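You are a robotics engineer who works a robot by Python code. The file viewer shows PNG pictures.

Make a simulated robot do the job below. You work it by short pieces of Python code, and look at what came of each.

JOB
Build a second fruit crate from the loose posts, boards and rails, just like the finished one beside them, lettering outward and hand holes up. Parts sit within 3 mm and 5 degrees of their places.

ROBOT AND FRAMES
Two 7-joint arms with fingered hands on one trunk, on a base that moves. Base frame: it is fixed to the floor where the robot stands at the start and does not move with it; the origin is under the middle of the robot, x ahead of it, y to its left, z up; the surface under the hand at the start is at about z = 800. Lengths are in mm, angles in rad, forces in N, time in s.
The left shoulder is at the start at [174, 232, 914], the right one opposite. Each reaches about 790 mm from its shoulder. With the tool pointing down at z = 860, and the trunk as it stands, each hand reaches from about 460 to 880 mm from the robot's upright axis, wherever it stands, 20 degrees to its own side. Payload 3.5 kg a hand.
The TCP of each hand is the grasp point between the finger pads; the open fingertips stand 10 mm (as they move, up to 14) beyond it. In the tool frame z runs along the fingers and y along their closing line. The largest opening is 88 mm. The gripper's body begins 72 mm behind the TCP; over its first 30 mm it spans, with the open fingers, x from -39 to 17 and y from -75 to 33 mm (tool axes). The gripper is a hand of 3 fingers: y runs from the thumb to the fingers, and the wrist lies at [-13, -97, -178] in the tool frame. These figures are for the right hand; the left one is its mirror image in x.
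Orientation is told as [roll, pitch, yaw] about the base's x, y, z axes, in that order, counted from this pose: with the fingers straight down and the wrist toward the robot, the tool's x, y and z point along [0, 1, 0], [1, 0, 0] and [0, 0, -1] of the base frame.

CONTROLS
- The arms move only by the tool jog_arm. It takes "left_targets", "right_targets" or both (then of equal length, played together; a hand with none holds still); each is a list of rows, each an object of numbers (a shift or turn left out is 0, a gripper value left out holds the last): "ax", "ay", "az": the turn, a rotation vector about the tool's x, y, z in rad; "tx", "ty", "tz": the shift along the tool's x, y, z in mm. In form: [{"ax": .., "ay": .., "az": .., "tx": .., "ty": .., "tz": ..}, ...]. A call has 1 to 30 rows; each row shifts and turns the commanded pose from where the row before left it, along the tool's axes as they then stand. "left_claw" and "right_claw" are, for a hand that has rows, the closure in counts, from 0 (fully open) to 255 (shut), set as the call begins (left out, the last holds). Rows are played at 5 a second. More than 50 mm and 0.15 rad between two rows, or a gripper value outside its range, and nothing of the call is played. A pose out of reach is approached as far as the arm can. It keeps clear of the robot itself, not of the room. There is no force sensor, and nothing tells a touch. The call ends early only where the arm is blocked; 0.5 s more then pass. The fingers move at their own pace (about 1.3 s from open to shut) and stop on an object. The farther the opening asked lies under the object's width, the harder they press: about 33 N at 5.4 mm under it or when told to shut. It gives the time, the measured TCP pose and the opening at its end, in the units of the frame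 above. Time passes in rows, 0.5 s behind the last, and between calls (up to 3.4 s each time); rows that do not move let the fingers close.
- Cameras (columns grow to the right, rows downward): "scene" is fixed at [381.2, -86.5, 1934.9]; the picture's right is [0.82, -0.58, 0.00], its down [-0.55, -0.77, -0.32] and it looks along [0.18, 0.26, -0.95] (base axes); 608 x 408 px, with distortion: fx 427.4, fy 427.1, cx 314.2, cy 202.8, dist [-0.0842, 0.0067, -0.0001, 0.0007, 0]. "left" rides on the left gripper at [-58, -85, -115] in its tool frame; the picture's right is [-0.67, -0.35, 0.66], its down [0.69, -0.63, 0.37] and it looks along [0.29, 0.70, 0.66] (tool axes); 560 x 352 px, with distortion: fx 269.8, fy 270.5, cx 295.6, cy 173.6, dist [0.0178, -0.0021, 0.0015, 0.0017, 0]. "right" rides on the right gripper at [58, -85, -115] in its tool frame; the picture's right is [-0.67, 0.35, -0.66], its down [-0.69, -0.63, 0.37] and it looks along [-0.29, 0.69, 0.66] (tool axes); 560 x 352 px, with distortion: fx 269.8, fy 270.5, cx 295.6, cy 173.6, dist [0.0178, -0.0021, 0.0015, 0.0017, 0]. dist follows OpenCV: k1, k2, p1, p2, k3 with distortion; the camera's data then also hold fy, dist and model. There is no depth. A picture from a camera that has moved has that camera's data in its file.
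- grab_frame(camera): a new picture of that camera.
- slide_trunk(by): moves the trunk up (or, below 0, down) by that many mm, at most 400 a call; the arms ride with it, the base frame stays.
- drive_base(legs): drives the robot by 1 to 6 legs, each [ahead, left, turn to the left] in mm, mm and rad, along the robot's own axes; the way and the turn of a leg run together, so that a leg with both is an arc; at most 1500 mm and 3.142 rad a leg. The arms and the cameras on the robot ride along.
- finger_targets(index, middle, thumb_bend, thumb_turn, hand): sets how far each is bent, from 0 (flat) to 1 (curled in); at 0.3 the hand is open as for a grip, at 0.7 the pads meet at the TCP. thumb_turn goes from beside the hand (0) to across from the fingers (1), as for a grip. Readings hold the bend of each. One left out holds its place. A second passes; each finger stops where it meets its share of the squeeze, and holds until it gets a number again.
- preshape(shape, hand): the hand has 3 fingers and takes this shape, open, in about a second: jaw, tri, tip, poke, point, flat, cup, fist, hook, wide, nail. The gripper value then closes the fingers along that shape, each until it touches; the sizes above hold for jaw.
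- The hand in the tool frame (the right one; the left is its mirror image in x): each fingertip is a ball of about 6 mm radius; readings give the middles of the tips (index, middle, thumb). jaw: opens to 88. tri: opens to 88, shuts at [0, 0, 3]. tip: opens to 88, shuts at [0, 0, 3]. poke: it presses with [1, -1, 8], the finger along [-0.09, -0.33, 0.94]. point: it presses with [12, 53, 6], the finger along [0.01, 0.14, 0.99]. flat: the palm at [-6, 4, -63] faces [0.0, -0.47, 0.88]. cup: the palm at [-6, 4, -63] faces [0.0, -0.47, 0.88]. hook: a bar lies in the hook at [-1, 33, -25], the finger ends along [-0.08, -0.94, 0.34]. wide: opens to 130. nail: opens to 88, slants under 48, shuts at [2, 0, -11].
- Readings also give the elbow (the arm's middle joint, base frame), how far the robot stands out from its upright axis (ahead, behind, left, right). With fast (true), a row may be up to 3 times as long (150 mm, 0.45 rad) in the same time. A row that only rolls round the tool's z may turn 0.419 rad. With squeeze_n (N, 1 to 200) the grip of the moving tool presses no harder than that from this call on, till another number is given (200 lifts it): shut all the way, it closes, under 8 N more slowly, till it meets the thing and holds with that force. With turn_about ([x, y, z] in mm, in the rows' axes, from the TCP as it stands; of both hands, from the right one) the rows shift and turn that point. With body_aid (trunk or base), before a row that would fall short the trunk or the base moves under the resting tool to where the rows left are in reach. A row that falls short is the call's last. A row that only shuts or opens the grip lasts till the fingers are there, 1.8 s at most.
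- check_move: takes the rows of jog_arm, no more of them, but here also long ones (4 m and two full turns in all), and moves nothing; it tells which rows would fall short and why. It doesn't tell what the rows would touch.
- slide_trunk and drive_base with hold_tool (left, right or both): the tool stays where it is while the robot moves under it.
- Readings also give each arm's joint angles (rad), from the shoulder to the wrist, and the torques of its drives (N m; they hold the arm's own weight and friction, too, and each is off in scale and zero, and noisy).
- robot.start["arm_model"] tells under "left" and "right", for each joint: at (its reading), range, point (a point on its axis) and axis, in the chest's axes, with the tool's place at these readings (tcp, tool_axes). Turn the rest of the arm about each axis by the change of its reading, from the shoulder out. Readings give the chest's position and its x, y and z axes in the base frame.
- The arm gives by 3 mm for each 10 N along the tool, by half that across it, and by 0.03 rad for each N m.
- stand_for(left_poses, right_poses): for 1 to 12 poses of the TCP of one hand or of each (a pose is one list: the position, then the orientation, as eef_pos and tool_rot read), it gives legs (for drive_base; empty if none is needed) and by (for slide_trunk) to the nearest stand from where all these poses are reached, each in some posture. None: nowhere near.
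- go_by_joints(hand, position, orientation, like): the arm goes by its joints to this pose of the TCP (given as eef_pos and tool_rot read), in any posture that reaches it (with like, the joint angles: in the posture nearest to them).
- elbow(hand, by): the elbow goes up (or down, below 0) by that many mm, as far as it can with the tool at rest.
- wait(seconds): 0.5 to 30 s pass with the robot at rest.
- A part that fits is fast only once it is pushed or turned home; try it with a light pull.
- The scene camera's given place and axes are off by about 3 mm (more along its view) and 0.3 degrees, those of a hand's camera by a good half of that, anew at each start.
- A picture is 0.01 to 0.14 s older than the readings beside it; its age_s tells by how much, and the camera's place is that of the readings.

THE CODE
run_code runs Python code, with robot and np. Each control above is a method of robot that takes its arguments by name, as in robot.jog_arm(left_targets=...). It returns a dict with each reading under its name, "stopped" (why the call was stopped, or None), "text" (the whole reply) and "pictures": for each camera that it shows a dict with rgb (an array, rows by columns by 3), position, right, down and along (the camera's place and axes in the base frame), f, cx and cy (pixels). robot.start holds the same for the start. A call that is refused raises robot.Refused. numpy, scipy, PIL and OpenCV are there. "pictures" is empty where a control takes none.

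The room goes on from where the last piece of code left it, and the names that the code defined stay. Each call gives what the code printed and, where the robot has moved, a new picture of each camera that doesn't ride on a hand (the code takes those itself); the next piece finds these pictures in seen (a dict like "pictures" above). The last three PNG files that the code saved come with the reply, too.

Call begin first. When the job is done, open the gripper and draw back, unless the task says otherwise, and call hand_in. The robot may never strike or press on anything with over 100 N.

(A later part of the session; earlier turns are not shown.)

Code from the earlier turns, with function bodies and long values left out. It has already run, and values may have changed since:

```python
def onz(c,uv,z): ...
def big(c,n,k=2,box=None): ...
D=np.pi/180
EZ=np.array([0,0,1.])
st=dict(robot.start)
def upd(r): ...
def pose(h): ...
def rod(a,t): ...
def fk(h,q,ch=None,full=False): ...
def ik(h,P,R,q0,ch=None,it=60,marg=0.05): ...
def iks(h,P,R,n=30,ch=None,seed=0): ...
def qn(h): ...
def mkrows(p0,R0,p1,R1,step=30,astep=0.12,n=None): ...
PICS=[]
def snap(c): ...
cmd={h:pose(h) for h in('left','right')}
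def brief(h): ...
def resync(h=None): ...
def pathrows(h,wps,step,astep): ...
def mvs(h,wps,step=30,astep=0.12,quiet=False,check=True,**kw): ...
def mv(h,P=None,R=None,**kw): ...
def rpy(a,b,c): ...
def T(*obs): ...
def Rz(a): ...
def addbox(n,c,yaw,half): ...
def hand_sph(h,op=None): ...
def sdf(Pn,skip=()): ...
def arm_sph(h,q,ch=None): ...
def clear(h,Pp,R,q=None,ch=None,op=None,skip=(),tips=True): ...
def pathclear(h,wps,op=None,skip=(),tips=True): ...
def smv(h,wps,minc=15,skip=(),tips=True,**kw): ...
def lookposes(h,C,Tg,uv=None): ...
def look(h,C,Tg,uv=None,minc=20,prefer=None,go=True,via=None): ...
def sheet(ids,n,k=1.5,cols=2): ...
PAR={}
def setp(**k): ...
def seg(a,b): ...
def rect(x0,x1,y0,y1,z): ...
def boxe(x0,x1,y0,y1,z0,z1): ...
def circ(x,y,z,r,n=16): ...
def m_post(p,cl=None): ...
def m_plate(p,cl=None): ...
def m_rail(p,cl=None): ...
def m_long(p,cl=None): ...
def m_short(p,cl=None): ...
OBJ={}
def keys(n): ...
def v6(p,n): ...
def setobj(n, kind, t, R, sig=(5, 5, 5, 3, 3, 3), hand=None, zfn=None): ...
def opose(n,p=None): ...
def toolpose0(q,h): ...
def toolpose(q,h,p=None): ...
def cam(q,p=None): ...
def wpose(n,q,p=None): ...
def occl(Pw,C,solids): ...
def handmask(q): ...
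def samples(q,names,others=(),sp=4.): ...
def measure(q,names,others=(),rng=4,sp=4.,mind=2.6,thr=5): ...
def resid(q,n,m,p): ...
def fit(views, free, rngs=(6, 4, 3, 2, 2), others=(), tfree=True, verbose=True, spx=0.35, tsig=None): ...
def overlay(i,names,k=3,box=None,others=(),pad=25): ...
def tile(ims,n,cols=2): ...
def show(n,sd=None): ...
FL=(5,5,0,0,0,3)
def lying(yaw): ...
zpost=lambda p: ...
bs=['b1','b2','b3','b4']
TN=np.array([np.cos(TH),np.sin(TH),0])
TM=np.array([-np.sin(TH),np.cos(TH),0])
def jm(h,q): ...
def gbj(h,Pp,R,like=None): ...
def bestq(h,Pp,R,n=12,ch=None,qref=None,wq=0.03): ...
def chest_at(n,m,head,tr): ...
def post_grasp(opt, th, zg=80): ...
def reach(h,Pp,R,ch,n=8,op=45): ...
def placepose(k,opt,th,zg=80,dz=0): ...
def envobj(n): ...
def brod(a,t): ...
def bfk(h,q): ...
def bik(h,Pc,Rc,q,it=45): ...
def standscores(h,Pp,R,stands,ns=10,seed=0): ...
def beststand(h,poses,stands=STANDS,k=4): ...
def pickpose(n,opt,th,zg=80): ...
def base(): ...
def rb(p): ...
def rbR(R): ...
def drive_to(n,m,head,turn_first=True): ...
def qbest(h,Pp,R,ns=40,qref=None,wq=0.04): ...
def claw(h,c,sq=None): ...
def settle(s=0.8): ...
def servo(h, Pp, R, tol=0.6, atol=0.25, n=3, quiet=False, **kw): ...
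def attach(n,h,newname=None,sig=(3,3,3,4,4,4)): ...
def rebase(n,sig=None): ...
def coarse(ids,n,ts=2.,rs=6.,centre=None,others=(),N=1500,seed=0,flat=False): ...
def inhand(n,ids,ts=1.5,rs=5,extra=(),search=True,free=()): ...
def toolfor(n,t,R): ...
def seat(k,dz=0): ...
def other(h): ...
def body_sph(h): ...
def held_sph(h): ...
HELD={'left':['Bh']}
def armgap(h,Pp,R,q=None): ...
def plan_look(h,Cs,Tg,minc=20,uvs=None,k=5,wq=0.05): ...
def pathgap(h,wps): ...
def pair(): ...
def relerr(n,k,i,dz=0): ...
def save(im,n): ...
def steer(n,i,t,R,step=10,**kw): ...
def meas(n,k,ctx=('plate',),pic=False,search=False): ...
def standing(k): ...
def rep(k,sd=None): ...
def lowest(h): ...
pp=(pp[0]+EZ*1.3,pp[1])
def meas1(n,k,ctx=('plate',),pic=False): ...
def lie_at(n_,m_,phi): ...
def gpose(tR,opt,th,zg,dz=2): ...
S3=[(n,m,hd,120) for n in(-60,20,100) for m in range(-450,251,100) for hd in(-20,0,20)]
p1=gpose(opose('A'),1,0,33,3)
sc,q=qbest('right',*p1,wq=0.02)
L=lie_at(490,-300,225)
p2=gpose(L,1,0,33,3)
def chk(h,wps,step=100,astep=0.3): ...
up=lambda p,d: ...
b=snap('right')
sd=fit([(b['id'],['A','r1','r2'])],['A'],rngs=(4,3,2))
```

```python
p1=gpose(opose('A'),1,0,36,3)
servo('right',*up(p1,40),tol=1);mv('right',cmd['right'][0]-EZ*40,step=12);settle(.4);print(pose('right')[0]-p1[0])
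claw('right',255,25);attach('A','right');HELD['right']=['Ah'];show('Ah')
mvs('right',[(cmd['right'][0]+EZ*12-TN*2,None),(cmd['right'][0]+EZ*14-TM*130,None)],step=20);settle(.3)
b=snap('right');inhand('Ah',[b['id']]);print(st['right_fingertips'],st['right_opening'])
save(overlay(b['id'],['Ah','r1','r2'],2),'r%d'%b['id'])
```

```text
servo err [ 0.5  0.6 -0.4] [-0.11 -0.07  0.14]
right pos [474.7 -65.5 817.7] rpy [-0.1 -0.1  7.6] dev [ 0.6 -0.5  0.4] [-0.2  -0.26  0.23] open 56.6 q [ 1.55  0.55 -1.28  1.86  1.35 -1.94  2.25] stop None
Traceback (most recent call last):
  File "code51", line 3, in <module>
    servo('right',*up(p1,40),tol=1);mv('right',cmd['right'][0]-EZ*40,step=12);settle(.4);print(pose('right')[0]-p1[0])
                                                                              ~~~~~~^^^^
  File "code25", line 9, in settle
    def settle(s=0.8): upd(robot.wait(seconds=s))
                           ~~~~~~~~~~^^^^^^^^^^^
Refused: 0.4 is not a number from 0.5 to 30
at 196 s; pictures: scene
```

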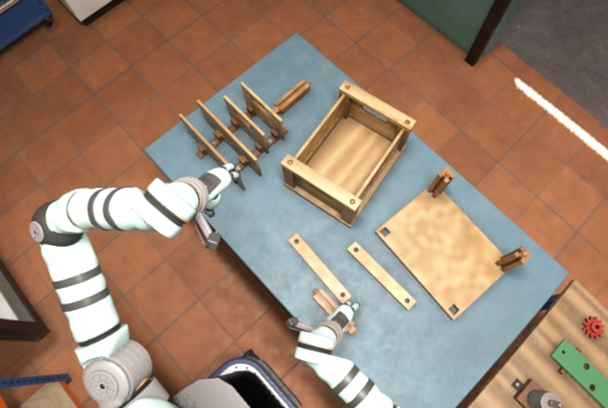

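```python
def settle(s=0.8): upd(robot.wait(seconds=max(0.5,s)))
settle();print(pose('right')[0]-p1[0])
claw('right',255,25);attach('A','right');HELD['right']=['Ah'];show('Ah')
mvs('right',[(cmd['right'][0]+EZ*12-TN*2,None),(cmd['right'][0]+EZ*14-TM*130,None)],step=20);settle(.5)
b=snap('right');inhand('Ah',[b['id']]);print(st['right_fingertips'],st['right_opening'])
save(overlay(b['id'],['Ah','r1','r2'],2),'r%d'%b['id'])
```

```text
[ 1.    1.79 -0.83]
right opening 24.8 [[4.7, 15.9, 3.1], [-8.5, 17.0, 2.9], [0.4, -20.7, 1.9]] [0.61, 0.6, 0.57, 1.0] None
Ah t [-37.64  -1.31   2.24] x [0.002, -1.0, -0.001] z [1.0, 0.002, -0.002] yaw -89.86 d [0. 0. 0. 0. 0. 0.] 
right pos [ 489.8 -194.4  831.4] rpy [-0.1 -0.2  7.6] dev [-2.7 -0.7  0.1] [-0.18 -0.37  0.23] open 20.9 q [ 1.42  0.97 -1.19  2.14  1.32 -1.8   2.06] stop None
55/Ah:n319 m0.23
Ah t [-37.9   -2.56   1.43] x [0.007, -0.999, -0.034] z [1.0, 0.006, 0.023] yaw -89.63 d [ 0.1  -0.7  -0.82  0.43 -0.64  0.49] sd [0.06 0.27 0.37 0.14 0.21 0.15]
[[5.1, 17.2, 3.7], [-8.5, 17.0, 2.9], [-0.1, -20.0, 2.2]] 20.9
at 202 s; pictures: scene, r55.png
```

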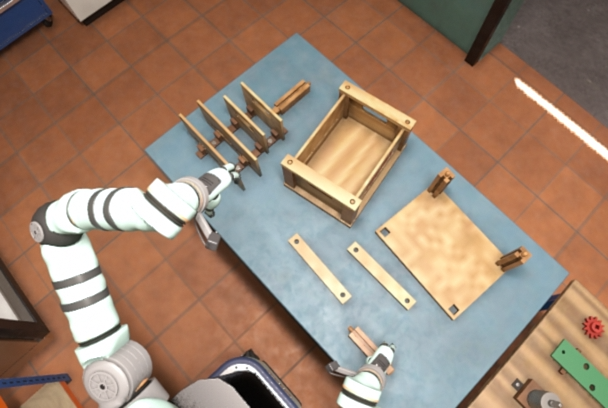

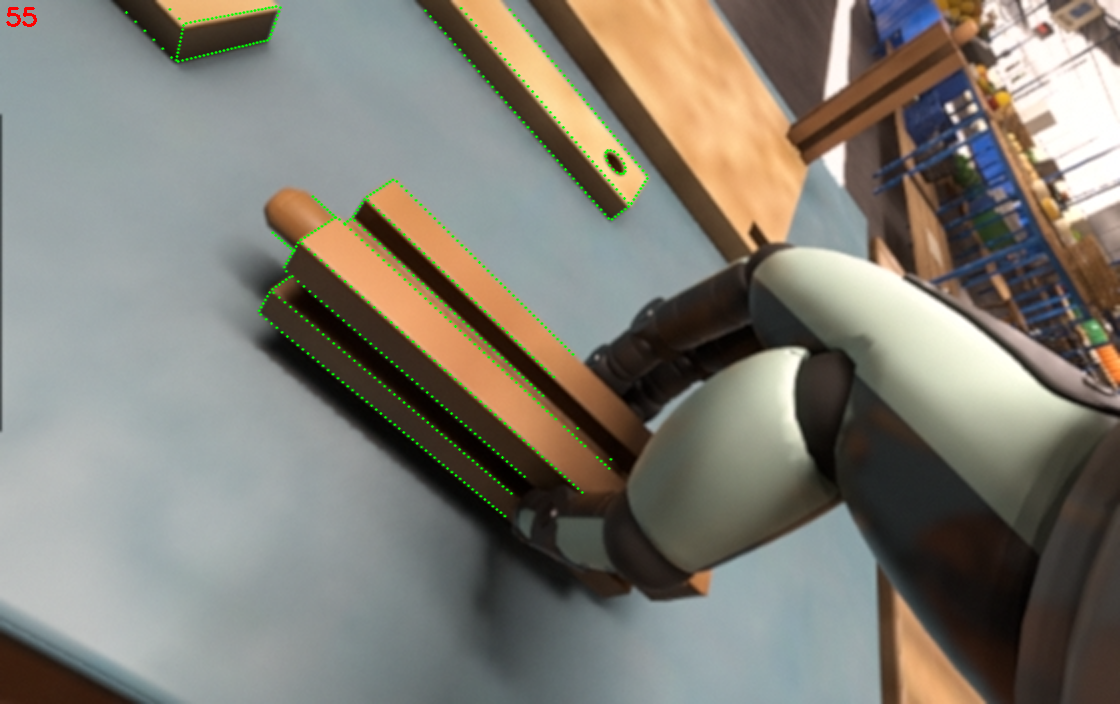

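```python
p2=toolfor('Ah',*L)
smv('right',[up(p2,16)],minc=5,astep=0.14);settle(.5);print(st['right_elbow'])
b=snap('right');inhand('Ah',[b['id']],rs=3)
t,R=wpose('Ah',b);print(t,R[:,2])
steer('Ah',b['id'],L[0]+EZ*0.3,L[1],step=6);settle(.5);brief('right')
claw('right',85);settle(.5);HELD['right']=[]
mv('right',cmd['right'][0]+EZ*90,step=20);settle(.6)
setobj('A','post',L[0],L[1],FL,zfn=zpost)
b=snap('right');sd=fit([(b['id'],['A','r1','r2'])],['A'],rngs=(5,3,2));show('A',sd);envobj('A')
save(overlay(b['id'],['A','r1','r2'],2),'r%d'%b['id'])
pp=pickpose('A',2,45,85);pp=up(pp,1.3)
print(beststand('right',[pp,up(pp,100)],S3,12))
```

```text
right pos [ 537.4 -209.2  835.7] rpy [  1.3  -2.  143.6] dev [-1.6 -0.8  1.5] [0.03 0.05 0.16] open 20.8 q [ 1.49  0.7  -1.02  1.03  2.75 -2.15 -0.95] stop None
[396.0, -429.8, 1014.5]
56/Ah:n295 m0.16
Ah t [-37.86  -3.01   1.29] x [0.006, -0.999, -0.042] z [1.0, 0.004, 0.03] yaw -89.68 d [-0.24 -1.32 -2.1   0.48 -0.52  0.19] sd [0.06 0.27 0.39 0.14 0.22 0.16]
[ 562.76 -180.    833.04] [-0.6  -0.8  -0.01]
right pos [ 538.6 -206.4  820.7] rpy [  1.4  -2.3 143.6] dev [-1.2  1.5  3.1] [ 0.23 -0.25  0.26] open 20.8 q [ 1.47  0.67 -1.01  0.99  2.72 -2.15 -0.98] stop None
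right opening 59.5 [[5.1, 34.9, 4.6], [-9.0, 34.8, 3.1], [-0.1, -35.9, 2.9]] [0.43, 0.43, 0.44, 0.99] None
Traceback (most recent call last):
  File "code53", line 8, in <module>
    mv('right',cmd['right'][0]+EZ*90,step=20);settle(.6)
    ~~^^^^^^^^^^^^^^^^^^^^^^^^^^^^^^^^^^^^^^^
  File "code6", line 33, in mv
    def mv(h,P=None,R=None,**kw): return mvs(h,[(P,R)],**kw)
                                         ~~~^^^^^^^^^^^^^^^^
  File "code6", line 26, in mvs
    raise RuntimeError('NOT MOVED: '+t)
RuntimeError: NOT MOVED: right hand would fall short: row 5 (row 5: joint 5 at its end (1 is at the shoulder); short by 9.0 mm and 0.0 rad; another posture of the arm reaches the last pose; with body_aid the robot looks for a place from which the rows are in reach)
at 210 s; pictures: scene
```

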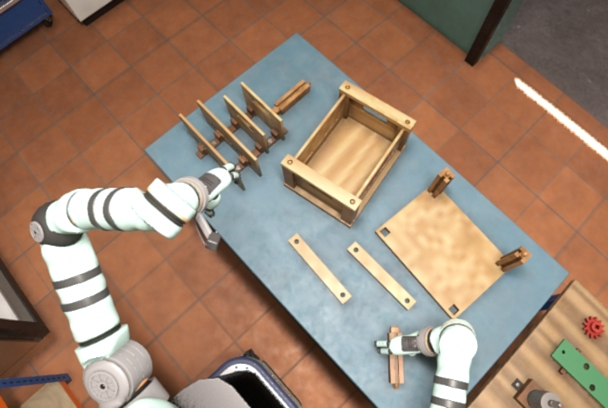

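```python
mv('right',cmd['right'][0]+EZ*50,step=20);settle(.5)
setobj('A','post',L[0],L[1],FL,zfn=zpost);envobj('A')
i=snap('right')['id']
smv('right',[(cmd['right'][0]+EZ*60,Rz(-70*D)@cmd['right'][1])]);settle(.6)
b=snap('right');sd=fit([(i,['A','r1','r2']),(b['id'],['A','r1','r2'])],['A'],rngs=(5,3,2));show('A',sd);envobj('A')
tile([overlay(i,['A','r1','r2'],1.7),overlay(b['id'],['A','r1','r2'],1.7)],'r%d'%b['id'])
pp=pickpose('A',2,45,85);pp=up(pp,1.3)
print(beststand('right',[pp,up(pp,100),placepose('NR',2,45,85,10)],S3,12))
```

```text
right pos [ 538.5 -206.8  869.1] rpy [  1.4  -2.3 143.6] dev [-1.3  1.1  1.5] [ 0.18 -0.22  0.26] open 59.4 q [ 1.55  0.72 -1.02  1.03  2.83 -2.21 -0.88] stop None
right pos [ 537.4 -207.6  927.7] rpy [ 1.4 -2.5 73.5] dev [-2.4  0.3  0.1] [ 0.02 -0.29  0.19] open 59.4 q [ 1.49  1.15 -0.99  1.73  2.12 -1.22  0.06] stop None
57/A:n309 m0.13 57/r2:n93 m0.19 58/A:n107 m0.09 58/r1:n107 m0.08 58/r2:n126 m0.10
A t [ 562.91 -177.89  815.83] x [0.805, -0.593, 0.0] z [-0.593, -0.805, 0.0] yaw -36.34 d [-0.66  1.61  0.    0.    0.    0.51] sd [0.14 0.14 0.   0.   0.   0.06]
[(0.68, (100, 250, -20)), (0.67, (-60, 250, 20)), (0.63, (20, 250, 20)), (0.57, (100, 250, 0)), (0.54, (20, 250, 0)), (0.52, (-60, 150, 20)), (0.5, (-60, 150, 0)), (0.47, (20, 150, -20)), (0.38, (20, 150, 20)), (0.38, (20, 150, 0)), (0.38, (100, 250, 20)), (0.37, (100, 150, -20))]
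at 214 s; pictures: scene, r58.png
```

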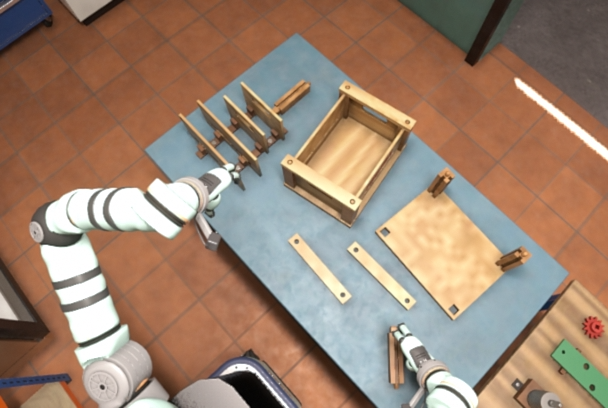

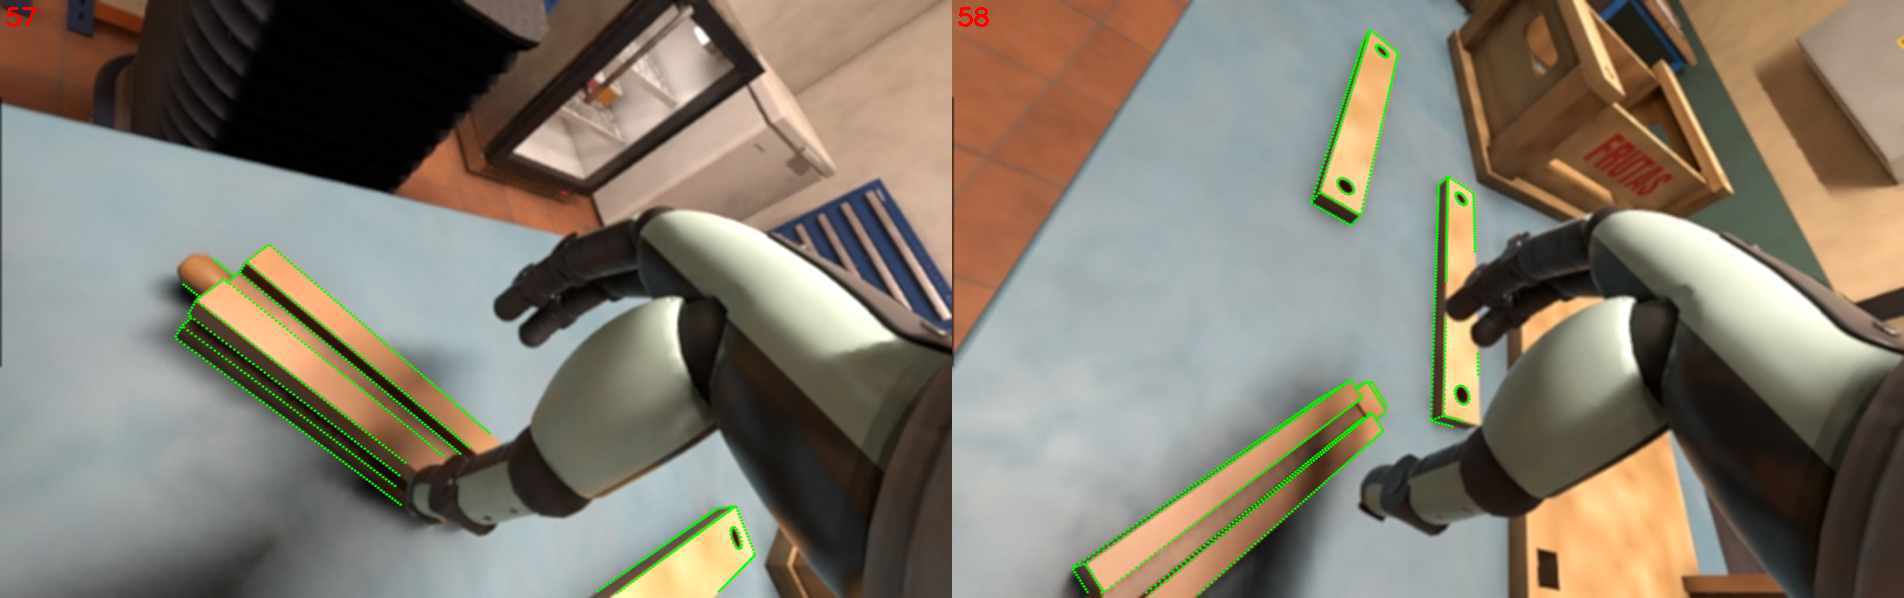

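```python
smv('right',[(cmd['right'][0]+EZ*150,Rz(-40*D)@cmd['right'][1])]);print(lowest('left'),lowest('right'))
drive_to(10,230,0)
wps=[up(pp,220),up(pp,70)]
print(chk('right',wps+[pp]),pathclear('right',wps+[pp],skip=('A',),tips=False),qbest('right',*pp))
```

```text
right pos [ 537.6 -208.9 1078. ] rpy [ 1.9 -2.5 33.6] dev [-2.2 -1.   0.4] [0.21 0.01 0.27] open 59.5 q [ 1.94  1.23 -1.13  1.82  1.99 -1.48  1.1 ] stop None
1126 1068
base n,m,head 12.2 227.0 -0.2 chest [30.3, 233.1, 1062.2] out [621.0, 249.0, 552.0, 488.0]
every row is in reach (8 rows) (np.float64(31.5), 'table', 1) (np.float64(0.7336668386603522), array([-0.36,  1.21,  0.44,  1.78,  1.5 , -0.58,  1.09]))
at 220 s; pictures: scene
```

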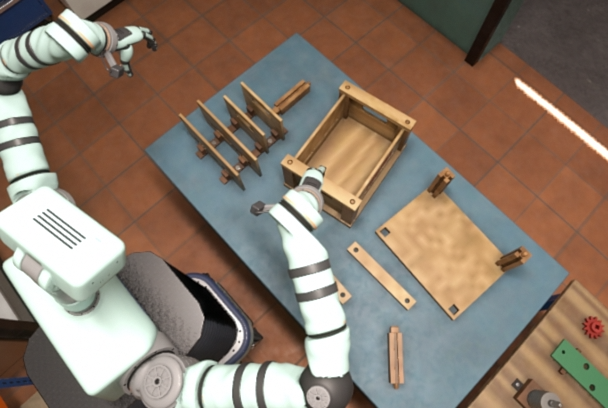

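```python
def armclear(h): 
    S=arm_sph(h,qn(h));d,nm=sdf(S[:,:3]);i=d.argmin();return round(d[i]-55),nm[i],int(i)
smv('right',[up(pp,250),up(pp,90)],claw=85,step=40);settle(.8);print(st['right_elbow'],armclear('right'))
b=snap('right');rebase('A');sd=fit([(b['id'],['A','r2','plate'])],['A'],rngs=(4,3,2));show('A',sd);print(v6(PAR,'T%dr'%b['id']))
assert np.abs(v6(PAR,'A')).max()<2.5
pp=up(pickpose('A',2,45,85),1.3)
mv('right',*up(pp,35),step=20);settle(.5);servo('right',*up(pp,35),tol=1);print(st['right_elbow'],armclear('right'))
assert armclear('right')[0]>40
mv('right',cmd['right'][0]-EZ*35,step=10);settle(.5);print(armclear('right'),pose('right')[0]-pp[0])
claw('right',255,25);settle(.5)
attach('A','right');HELD['right']=['Ah'];show('Ah')
mv('right',cmd['right'][0]+EZ*24,step=8);settle(.5)
b=snap('right');inhand('Ah',[b['id']]);print(st['right_fingertips'],st['right_opening'])
save(overlay(b['id'],['Ah'],2),'r%d'%b['id'])
```

```text
right pos [ 511.6 -247.2  907.5] rpy [ 45.    0.1 -36.4] dev [-0.9 -0.8 -1.6] [ 0.1   0.07 -0.04] open 59.5 q [ 1.73  2.25 -1.98  1.91  2.23 -0.17  0.61] stop None
[91.0, -283.0, 1149.1] (176, 'A', 12)
59/A:n140 m0.09 59/r2:n164 m0.06 59/plate:n222 m0.07
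A t [ 562.49 -178.23  815.83] x [0.806, -0.591, 0.0] z [-0.591, -0.806, 0.0] yaw -36.26 d [-0.42 -0.34  0.    0.    0.    0.09] sd [0.14 0.15 0.   0.   0.   0.08]
[0.43 0.85 0.25 0.   0.02 0.03]
right pos [ 513.3 -245.1  854.2] rpy [ 45.    0.1 -36.4] dev [1.1 1.7 0.1] [ 0.1   0.07 -0.12] open 59.5 q [ 2.04  2.21 -2.38  1.85  2.27 -0.06  0.41] stop None
servo err [-1.   0.6 -0.8] [-0.2  -0.14  0.05]
[107.6, -289.2, 1120.5] (130, 'table', 12)
Traceback (most recent call last):
  File "code56", line 10, in <module>
    mv('right',cmd['right'][0]-EZ*35,step=10);settle(.5);print(armclear('right'),pose('right')[0]-pp[0])
    ~~^^^^^^^^^^^^^^^^^^^^^^^^^^^^^^^^^^^^^^^
  File "code6", line 33, in mv
    def mv(h,P=None,R=None,**kw): return mvs(h,[(P,R)],**kw)
                                         ~~~^^^^^^^^^^^^^^^^
  File "code6", line 26, in mvs
    raise RuntimeError('NOT MOVED: '+t)
RuntimeError: NOT MOVED: right hand would fall short: row 3, 4 (row 3: joint 3 at its end (1 is at the shoulder); short by 9.0 mm and 0.0 rad; another posture of the arm reaches the last pose; with body_aid the robot looks for a place from which the rows are in reach)
at 230 s; pictures: scene
```

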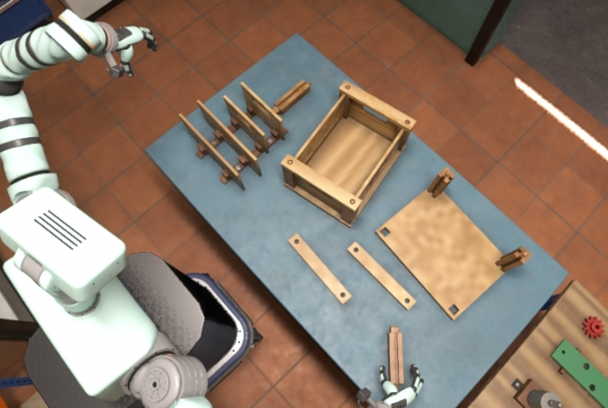

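```python
mv('right',*up(pp,60),step=20)
r=upd(robot.elbow(hand='right',by=-90));settle(.6);print(r['stopped'],st['right_elbow'],armclear('right'));brief('right');resync('right')
print(chk('right',[pp],step=15))
```

```text
right pos [ 514.8 -247.1  879.8] rpy [ 44.9  -0.2 -36.2] dev [ 2.6 -0.3  0.7] [-0.2  -0.14  0.05] open 59.5 q [ 1.85  2.21 -2.16  1.88  2.25 -0.1   0.5 ] stop None
None [71.7, -286.0, 1044.2] (152, 'A', 12)
right pos [ 513.  -247.4  881.5] rpy [ 45.   -0.3 -36.3] dev [ 0.8 -0.6  2.4] [-0.19 -0.22 -0.01] open 59.5 q [ 2.53  2.48 -2.49  1.85  1.66 -0.53  1.02] stop None
right hand would fall short: row 4, 5 (row 4: joint 3 at its end (1 is at the shoulder); short by 10.0 mm and 0.0 rad; another posture of the arm reaches the last pose; with body_aid the robot looks for a place from which the rows are in reach) (5 rows)
at 233 s; pictures: scene
```

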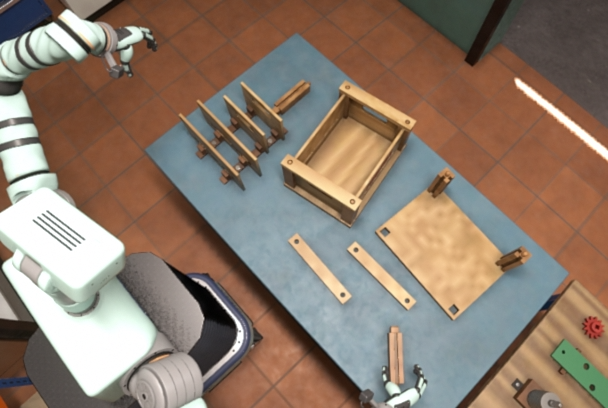

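```python
smv('right',[up(pp,260)],step=40)
sc,q1=qbest('right',*up(pp,260),qref=np.array([-0.36,1.21,0.44,1.78,1.5,-0.58,1.09]),wq=0.1);print(sc,q1)
gbj('right',*up(pp,260),q1);resync('right');print(st['right_elbow'],chk('right',[pp],step=30))
```

```text
right pos [ 513.3 -246.  1078. ] rpy [ 45.1   0.2 -36.4] dev [ 1.1  0.8 -1.1] [ 0.21  0.13 -0.18] open 59.5 q [ 2.2   2.34 -1.73  1.82  2.07 -1.    1.23] stop None
0.6999997940666681 [-0.45  1.47  1.14  1.75  1.96 -1.25  1.4 ]
right pos [ 513.9 -246.7 1082.1] rpy [ 45.3   0.  -36.3] dev [1.7 0.1 3. ] [ 0.21 -0.16 -0.01] open 59.5 q [-0.5   1.47  1.2   1.75  1.99 -1.25  1.39] stop None
[96.6, -302.3, 1066.9] every row is in reach (9 rows)
at 239 s; pictures: scene
```

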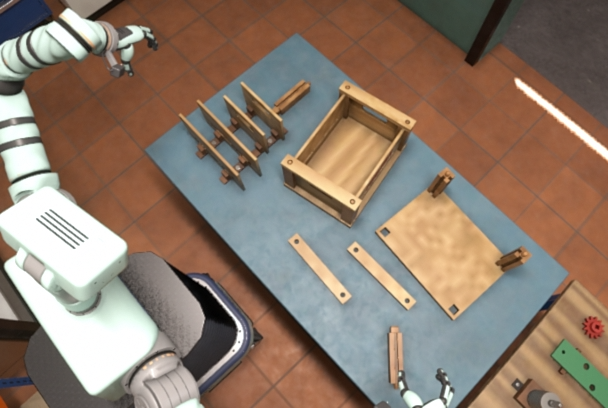

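```python
smv('right',[up(pp,80)],step=35);settle(.8);print(st['right_elbow'],armclear('right'))
b=snap('right');rebase('A');sd=fit([(b['id'],['A','r2','plate'])],['A'],rngs=(4,3,2));show('A',sd)
assert np.abs(v6(PAR,'A')).max()<2.5
pp=up(pickpose('A',2,45,85),1.3)
mv('right',*up(pp,35),step=20);settle(.5);servo('right',*up(pp,35),tol=1);print(st['right_elbow'],armclear('right'))
assert armclear('right')[0]>40
mv('right',cmd['right'][0]-EZ*35,step=10);settle(.5);print(armclear('right'),pose('right')[0]-pp[0])
claw('right',255,25);settle(.5)
attach('A','right');HELD['right']=['Ah'];show('Ah')
mv('right',cmd['right'][0]+EZ*24,step=8);settle(.5)
b=snap('right');inhand('Ah',[b['id']]);print(st['right_fingertips'],st['right_opening'])
save(overlay(b['id'],['Ah'],2),'r%d'%b['id'])
```

```text
right pos [ 510.3 -248.7  899. ] rpy [ 44.6   0.1 -36.3] dev [-1.9 -1.9 -0.1] [-0.31  0.3  -0.07] open 59.5 q [-0.41  1.23  0.72  1.86  1.62 -0.84  1.2 ] stop None
[66.2, -294.5, 989.0] (169, 'A', 12)
60/A:n142 m0.08 60/r2:n165 m0.07 60/plate:n220 m0.08
A t [ 562.57 -178.05  815.83] x [0.806, -0.592, 0.0] z [-0.592, -0.806, 0.0] yaw -36.30 d [ 0.08  0.17  0.    0.    0.   -0.04] sd [0.14 0.15 0.   0.   0.   0.08]
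right pos [ 509.9 -247.5  850.7] rpy [ 44.6   0.1 -36.3] dev [-2.3 -0.9 -3.4] [-0.31  0.3  -0.03] open 59.5 q [-0.35  1.16  0.58  1.84  1.54 -0.75  1.14] stop None
servo err [ 0.2 -0.1 -0.3] [ 0.2  -0.08 -0.08]
[63.4, -288.6, 965.5] (129, 'table', 12)
right pos [ 511.9 -245.9  817.5] rpy [ 45.2   0.1 -36.4] dev [-2.  -0.9 -4. ] [ 0.09  0.14 -0.2 ] open 59.5 q [-0.3   1.11  0.5   1.8   1.49 -0.7   1.08] stop None
(97, 'table', 12) [-0.55  0.76 -1.53]
right opening 24.2 [[4.8, 15.9, 2.2], [-9.3, 17.6, 2.7], [0.0, -20.7, 1.6]] [0.63, 0.6, 0.56, 1.0] None
Ah t [58.38  0.81 60.93] x [0.001, 1.0, -0.002] z [-0.706, -0.001, -0.708] yaw 89.94 d [0. 0. 0. 0. 0. 0.] 
right pos [ 511.2 -245.5  841.6] rpy [ 45.1   0.1 -36.3] dev [-2.7 -0.5 -3.9] [ 0.03  0.26 -0.08] open 23.9 q [-0.34  1.15  0.56  1.83  1.52 -0.73  1.13] stop None
61/Ah:n227 m0.08
Ah t [60.45  1.56 58.59] x [0.005, 0.998, -0.06] z [-0.722, -0.038, -0.69] yaw 89.71 d [-0.19 -0.2  -0.4   0.37 -0.    0.24] sd [0.09 0.25 0.51 0.18 0.38 0.24]
[[4.1, 15.0, 2.6], [-9.3, 17.6, 2.7], [0.5, -20.0, 1.7]] 21.8
at 252 s; pictures: scene, r61.png
```

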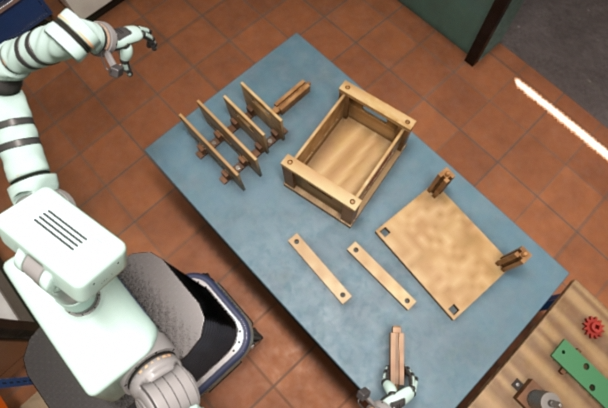

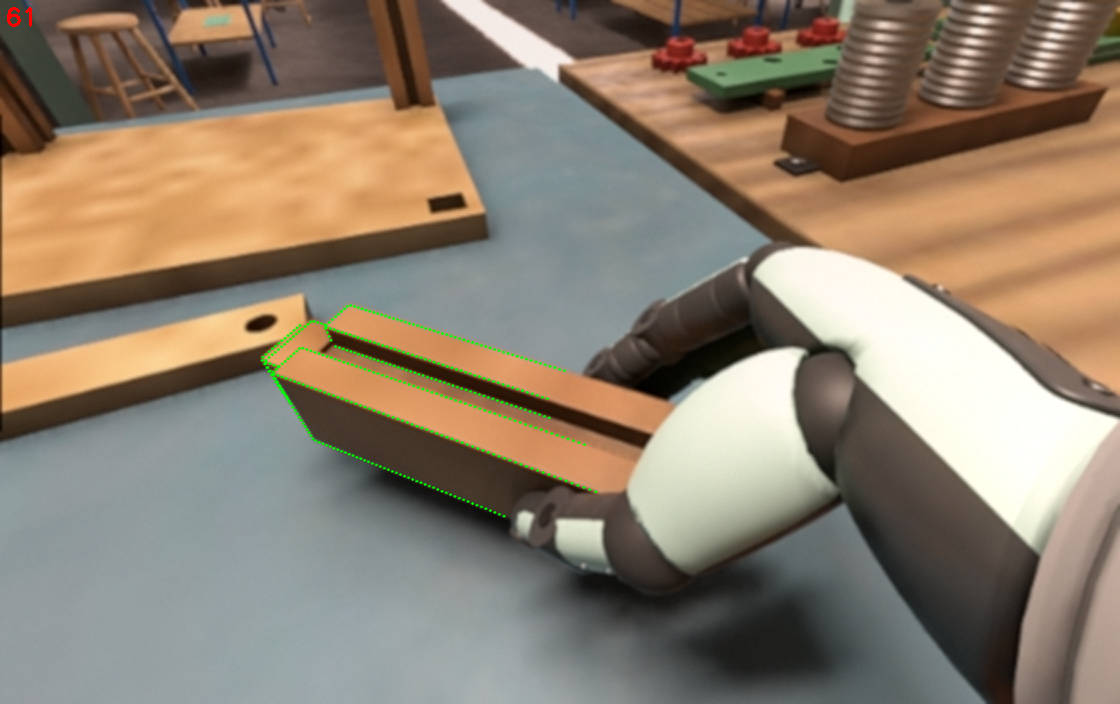

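```python
Pp,R=toolfor('Ah',*seat('NR',70));wps=[(cmd['right'][0]+[20,0,150],None),(Pp+[-60,0,30],R),(Pp,R)]
print(Pp,chk('right',wps+[(Pp-EZ*72,R)]),pathclear('right',wps),qbest('right',Pp-EZ*70,R))
```

```text
[ 724.83 -222.57  972.05] every row is in reach (10 rows) (np.float64(44.0), 'table', 1) (np.float64(0.83131524679412), array([ 1.33,  1.17, -0.96,  1.13,  0.99, -1.45,  0.64]))
at 252 s; pictures: scene
```

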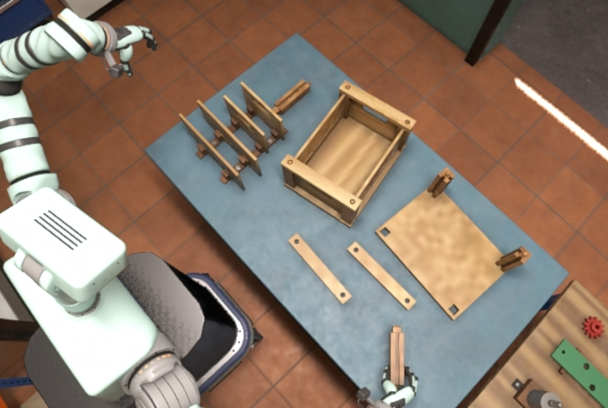

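```python
smv('right',wps,step=25,astep=0.1);settle(1);print(st['right_elbow'],armclear('right'))
ctx=('plate','FL','FR')
b=snap('right');inhand('Ah',[b['id']],extra=list(ctx),rs=6);print(st['right_fingertips'],st['right_opening']);e=relerr('Ah','NR',b['id'])
assert np.linalg.norm(e[:2])<8
steer('Ah',b['id'],*seat('NR',28),step=15);settle(.6)
i,e=meas1('Ah','NR',ctx)
steer('Ah',i,*seat('NR',19));settle(.6)
i,e=meas1('Ah','NR',ctx,pic=True);print(armclear('right'))
```

```text
right pos [ 724.9 -223.3  967. ] rpy [-46.5   2.8   0.7] dev [ 0.1 -0.7 -5. ] [-0.18  0.56 -0.12] open 21.7 q [ 1.31  1.14 -0.65  1.15  0.98 -1.66  0.51] stop None
[356.4, -178.2, 1039.5] (186, 'table', 4)
62/Ah:n165 m0.16 62/plate:n122 m0.08 62/FR:n203 m0.16
Ah t [60.51  1.8  58.52] x [0.008, 0.998, -0.064] z [-0.722, -0.039, -0.69] yaw 89.54 d [-0.05 -0.37 -0.65  0.    0.26 -0.41] sd [0.11 0.34 0.7  0.24 0.51 0.38]
[[4.3, 14.4, 2.7], [-9.3, 17.6, 2.7], [0.5, -20.0, 1.7]] 21.7
tenon tip off [-0.77 -1.23 64.35] tilt/yaw [-0.06  0.35  0.18]
63/Ah:n173 m0.17 63/plate:n108 m0.17 63/FR:n192 m0.13
tenon tip off [-4.86  1.69 26.65] tilt/yaw [0.47 1.97 2.64]
  in hand [63.41 -2.15 58.54] 20.9
64/Ah:n177 m0.14 64/plate:n104 m0.13 64/FR:n212 m0.16
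tenon tip off [-0.    1.05 20.41] tilt/yaw [ 0.42  0.02 -0.51]
  in hand [62.99 -1.31 57.56] 20.9
(164, 'table', 6)
at 262 s; pictures: scene, s64.png
```

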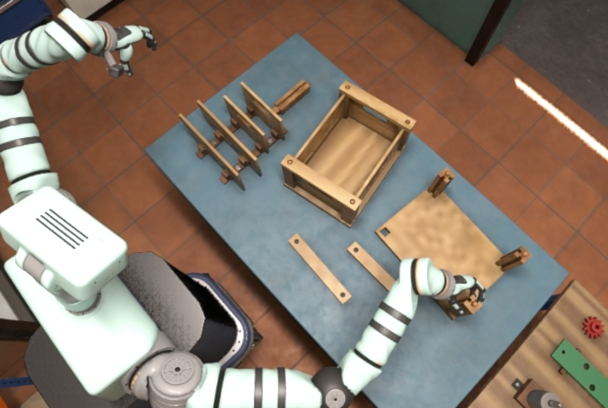

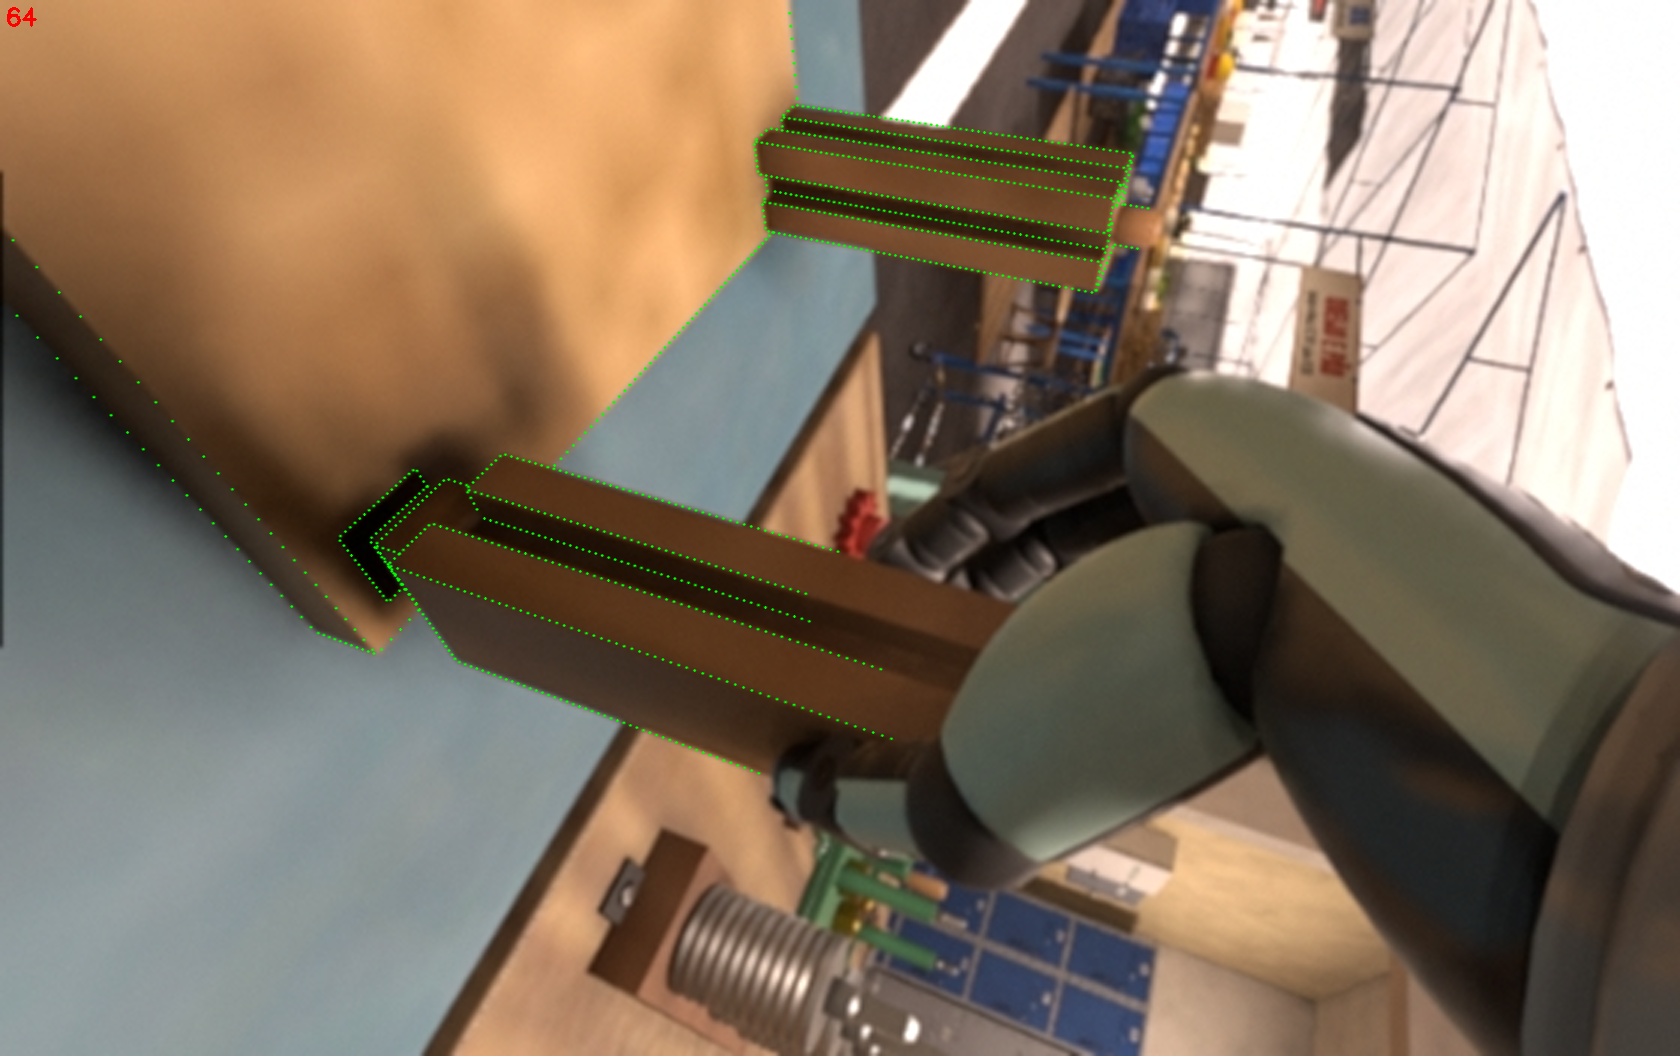

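```python
def insert_post(n,k,ctx,mf):
    h=OBJ[n]['hand']
    for t in range(4):
        i,e=mf(n,k,ctx)
        if np.linalg.norm(e[:2])<1.6: break
        steer(n,i,*seat(k,19));settle(.6)
    else: return False
    steer(n,i,*seat(k,8),step=4);settle(.5);i,e=mf(n,k,ctx)
    if not(e[2]<11 and np.linalg.norm(e[:2])<1.8): return False
    mv(h,cmd[h][0]-EZ*(e[2]+1.5),step=4);settle(.5);i,e=mf(n,k,ctx)
    return e[2]<1.5
ok=insert_post('Ah','NR',ctx,meas1);print(ok)
if ok:
    claw('right',150);settle(.5);claw('right',60);settle(.5);HELD['right']=[]
    p,R=cmd['right'];mv('right',p-R[:,2]*70+EZ*20,step=15);settle(.6)
    standing('NR');i=snap('right')['id'];fit([(i,['NR','FR','plate'])],['NR'],rngs=(3,2,2));rep('NR')
    save(overlay(i,['NR','FR','plate'],2),'s%d'%i)
else: big(PICS[-1],'f%d'%len(PICS),3)
```

```text
65/Ah:n173 m0.12 65/plate:n101 m0.11 65/FR:n203 m0.14
tenon tip off [-0.16  1.3  20.69] tilt/yaw [ 0.51  0.08 -0.45]
  in hand [62.95 -1.45 57.23] 20.9
66/Ah:n175 m0.15 66/plate:n90 m0.11 66/FR:n216 m0.16
tenon tip off [-0.09  0.75  7.55] tilt/yaw [-0.29 -0.36 -0.33]
  in hand [61.97 -0.99 57.51] 20.9
right pos [ 723.9 -221.9  903.9] rpy [-47.2   0.   -1.6] dev [-2.3  0.9 -2.6] [-0.01  0.24 -0.05] open 21.2 q [ 1.2   1.11 -0.68  1.18  0.84 -1.57  0.65] stop None
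67/Ah:n176 m0.12 67/plate:n93 m0.15 67/FR:n237 m0.17
tenon tip off [0.02 0.36 0.17] tilt/yaw [-0.26 -0.38 -0.43]
  in hand [62.22 -1.1  57.58] 21.2
True
right opening 36.2 [[5.1, 23.9, 2.5], [-8.7, 24.6, 4.4], [-0.1, -24.7, 3.6]] [0.54, 0.53, 0.53, 1.0] None
right opening 66.7 [[5.3, 39.5, 3.2], [-9.5, 39.0, 4.4], [0.1, -40.3, 2.5]] [0.4, 0.4, 0.4, 0.99] None
right pos [ 725.8 -169.3  969.6] rpy [-47.2  -0.1  -1.6] dev [-1.6  2.1 -4.4] [-0.01  0.12 -0.05] open 66.7 q [ 1.33  1.04 -0.63  1.22  0.92 -1.83  0.69] stop None
68/NR:n212 m0.12 68/FR:n159 m0.15 68/plate:n99 m0.09
NR base off [-0.09  0.82  0.26] top off [-0.34  1.17  0.26] rot [-0.17 -0.12  0.02]
at 271 s; pictures: scene, s68.png
```

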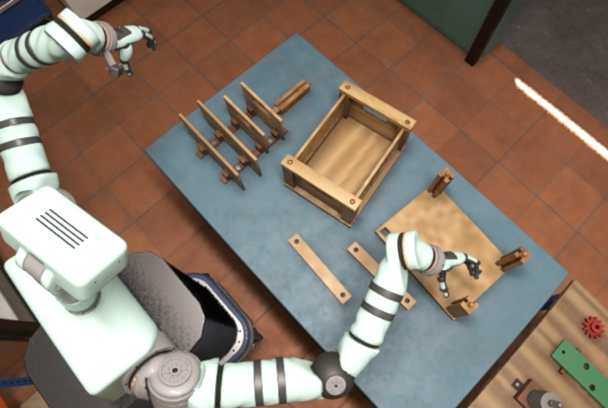

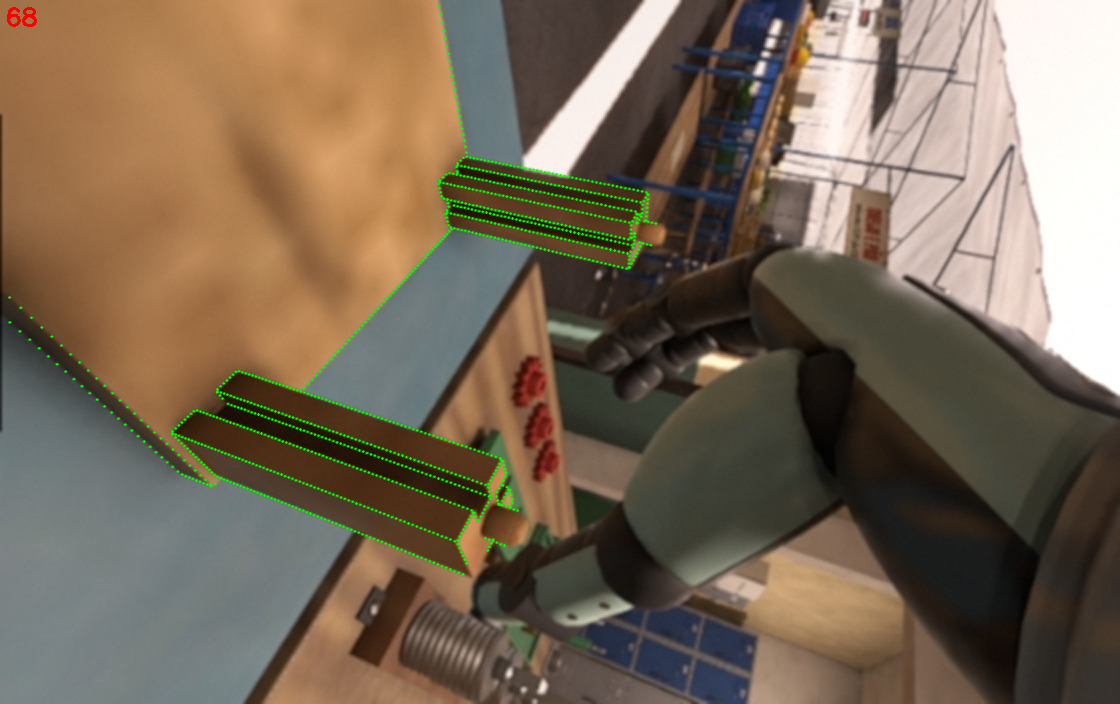

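```python
smv('right',[(cmd['right'][0]+[-80,40,140],None)],minc=5)
def fl(i,u,v,k):
    p=onz(cam(PICS[i]),(u/k,v/k),0);return round(p@TN),round(p@TM)
print('bench legs',fl(45,147,462,3),fl(45,325,358,3))
print('cart wheels',fl(24,320,368,3),fl(24,575,322,3),'cabinet',fl(24,640,338,3),fl(24,735,330,3),'left cab',fl(24,212,358,3),fl(24,140,575,3))
print('fridge',fl(57,595,200,1.7),fl(57,470,165,1.7),fl(0,147,995,3),fl(0,130,1020,3),'shelf',fl(0,215,1140,3))
S4=[(n,850+abs(hd+90)*0.9+dm,hd,120) for n in range(300,1101,100) for hd in(-70,-90,-110) for dm in(0,120)]
envobj('C')
for h,opt,th in(('left',1,45),('left',1,60),('right',2,45),('right',2,60)):
    pp=pickpose('C',opt,th);print(h,opt,th,clear(h,*pp,op=56,skip=('C',),tips=False)[:2],beststand(h,[pp,up(pp,150)],S4,5))
```

```text
right pos [ 645.1 -130.4 1111.1] rpy [-47.2  -0.1  -1.6] dev [-2.3  1.  -2.9] [-0.01  0.12 -0.05] open 66.8 q [ 1.47  1.1  -0.46  1.52  1.38 -2.54  0.99] stop None
bench legs (1519, 1685) (1951, 1697)
cart wheels (-135, 2248) (455, 2245) cabinet (595, 2096) (829, 2042) left cab (-374, 2398) (-375, 1605)
fridge (-546, 1543) (-509, 707) (-476, 716) (-517, 703) shelf (-514, 473)
left 1 45 (np.float64(30.2), 'table') [(0.74, (500, 970.0, -90)), (0.72, (500, 988.0, -70)), (0.7, (400, 868.0, -70)), (0.7, (700, 988.0, -70)), (0.7, (400, 970.0, -90))]
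left 1 60 (np.float64(20.6), 'table') [(0.4, (400, 868.0, -110)), (0.4, (300, 868.0, -110)), (0.4, (600, 988.0, -110)), (0.4, (500, 988.0, -110)), (0.4, (300, 850.0, -90))]
right 2 45 (np.float64(17.6), 'crate') [(-1.0, (300, 868.0, -70)), (-1.0, (300, 988.0, -70)), (-1.0, (300, 850.0, -90)), (-1.0, (300, 970.0, -90)), (-1.0, (300, 868.0, -110))]
right 2 60 (np.float64(16.5), 'crate') [(0.31, (1100, 988.0, -70)), (0.22, (1000, 988.0, -70)), (0.13, (1100, 970.0, -90)), (0.07, (1100, 868.0, -110)), (-1.0, (300, 868.0, -70))]
at 273 s; pictures: scene
```

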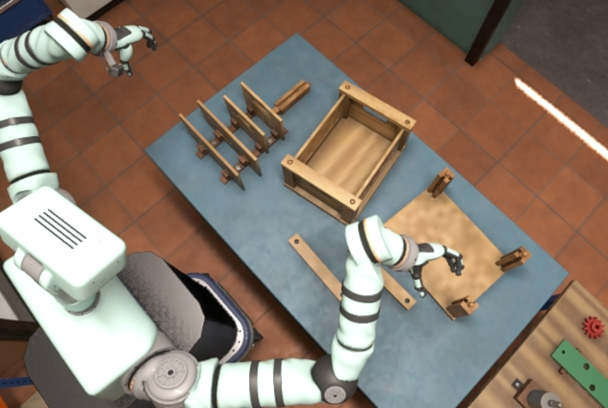

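```python
wps=[(rb([470,-280,1150]),rbR(rpy(0,20,0)))];print(chk('right',wps))
smv('right',wps,step=40,astep=0.14);print(lowest('left'),lowest('right'),st['stands out'])
drive_to(80,1020,0);drive_to(320,1020,0);drive_to(500,970,-90)
a=snap('left');s=snap('scene');big(a,'l%d'%a['id'],2)
```

```text
every row is in reach (3 rows)
right pos [ 482.5   15.7 1146.7] rpy [-0.1 20.3  7.9] dev [-1.4  2.  -3.3] [-0.15  0.27  0.04] open 66.8 q [ 2.12  1.46 -1.11  1.7   2.75 -2.38  1.68] stop None
1126 1123 [543.0, 249.0, 550.0, 526.0]
base n,m,head 85.2 1001.7 -0.1 chest [-9.9, 1014.3, 1061.2] out [543.0, 251.0, 550.0, 526.0]
base n,m,head 318.4 1023.3 0.2 chest [219.9, 1064.3, 1060.6] out [543.0, 262.0, 551.0, 526.0]
base n,m,head 495.6 968.3 -90.5 chest [362.9, 982.0, 1059.9] out [543.0, 259.0, 551.0, 526.0]
at 291 s; pictures: scene, l69.png
```

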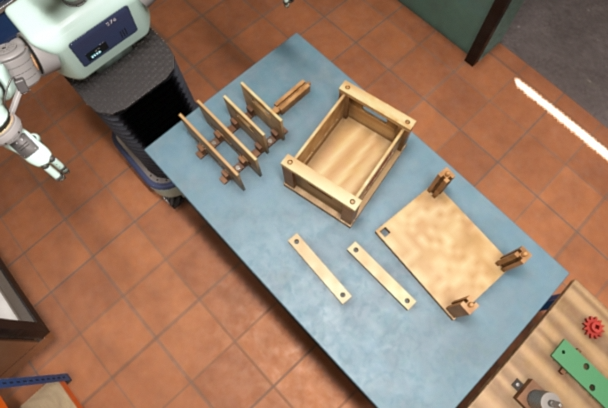

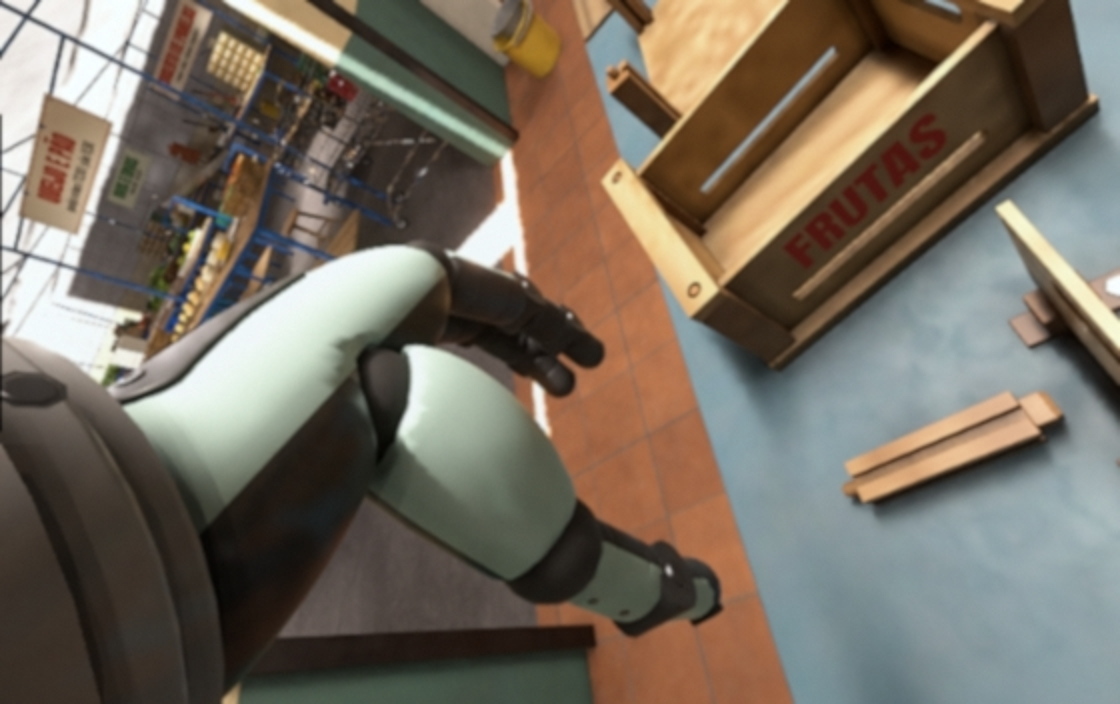

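```python
pp=pickpose('C',1,45)
wps=[up(pp,280),up(pp,90)];print(chk('left',wps+[pp],step=50),pathclear('left',wps+[pp],skip=('C',),tips=False),qbest('left',*pp))
smv('left',wps[:1],step=40,claw=85);settle(.8);a=snap('left')
smv('left',wps[1:],step=30);settle(.8);b=snap('left');print(st['left_elbow'],armclear('left'))
rebase('C');sd=fit([(i,['C']) for i in(69,a['id'],b['id'])],['C'],rngs=(5,3,2),others=bs);show('C',sd)
print(chk('left',[pp],step=20))
tile([overlay(a['id'],['C'],1.7),overlay(b['id'],['C'],1.7)],'l%d'%a['id'])
```

```text
every row is in reach (10 rows) (np.float64(30.2), 'table', 1) (np.float64(0.6922723659567942), array([ 0.43,  1.4 , -0.37,  1.71,  2.17, -0.64,  0.4 ]))
left pos [ 757.4  537.1 1098. ] rpy [-45.    0.  -80.3] dev [ 0.7 -0.3  0.2] [-0.01  0.03  0.05] open 60.5 q [ 1.64  1.87 -1.14  1.72  2.62 -1.01  0.74] stop None
left pos [755.6 535.7 909.6] rpy [-45.    0.  -80.3] dev [-1.1 -1.7  1.8] [-0.01  0.03  0.05] open 60.5 q [ 1.23  1.8  -1.27  1.85  2.73 -0.47  0.1 ] stop None
[897.3, 928.1, 1124.2] (172, 'table', 12)
69/C:n79 m0.12 71/C:n27 m0.08 72/C:n166 m0.18
C t [680.71 524.36 815.83] x [-0.162, 0.987, 0.0] z [0.987, 0.162, 0.0] yaw 99.33 d [ 2.84  0.42  0.    0.    0.   -0.35] sd [0.42 0.35 0.   0.   0.   0.08]
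every row is in reach (5 rows)
at 297 s; pictures: scene, l71.png
```

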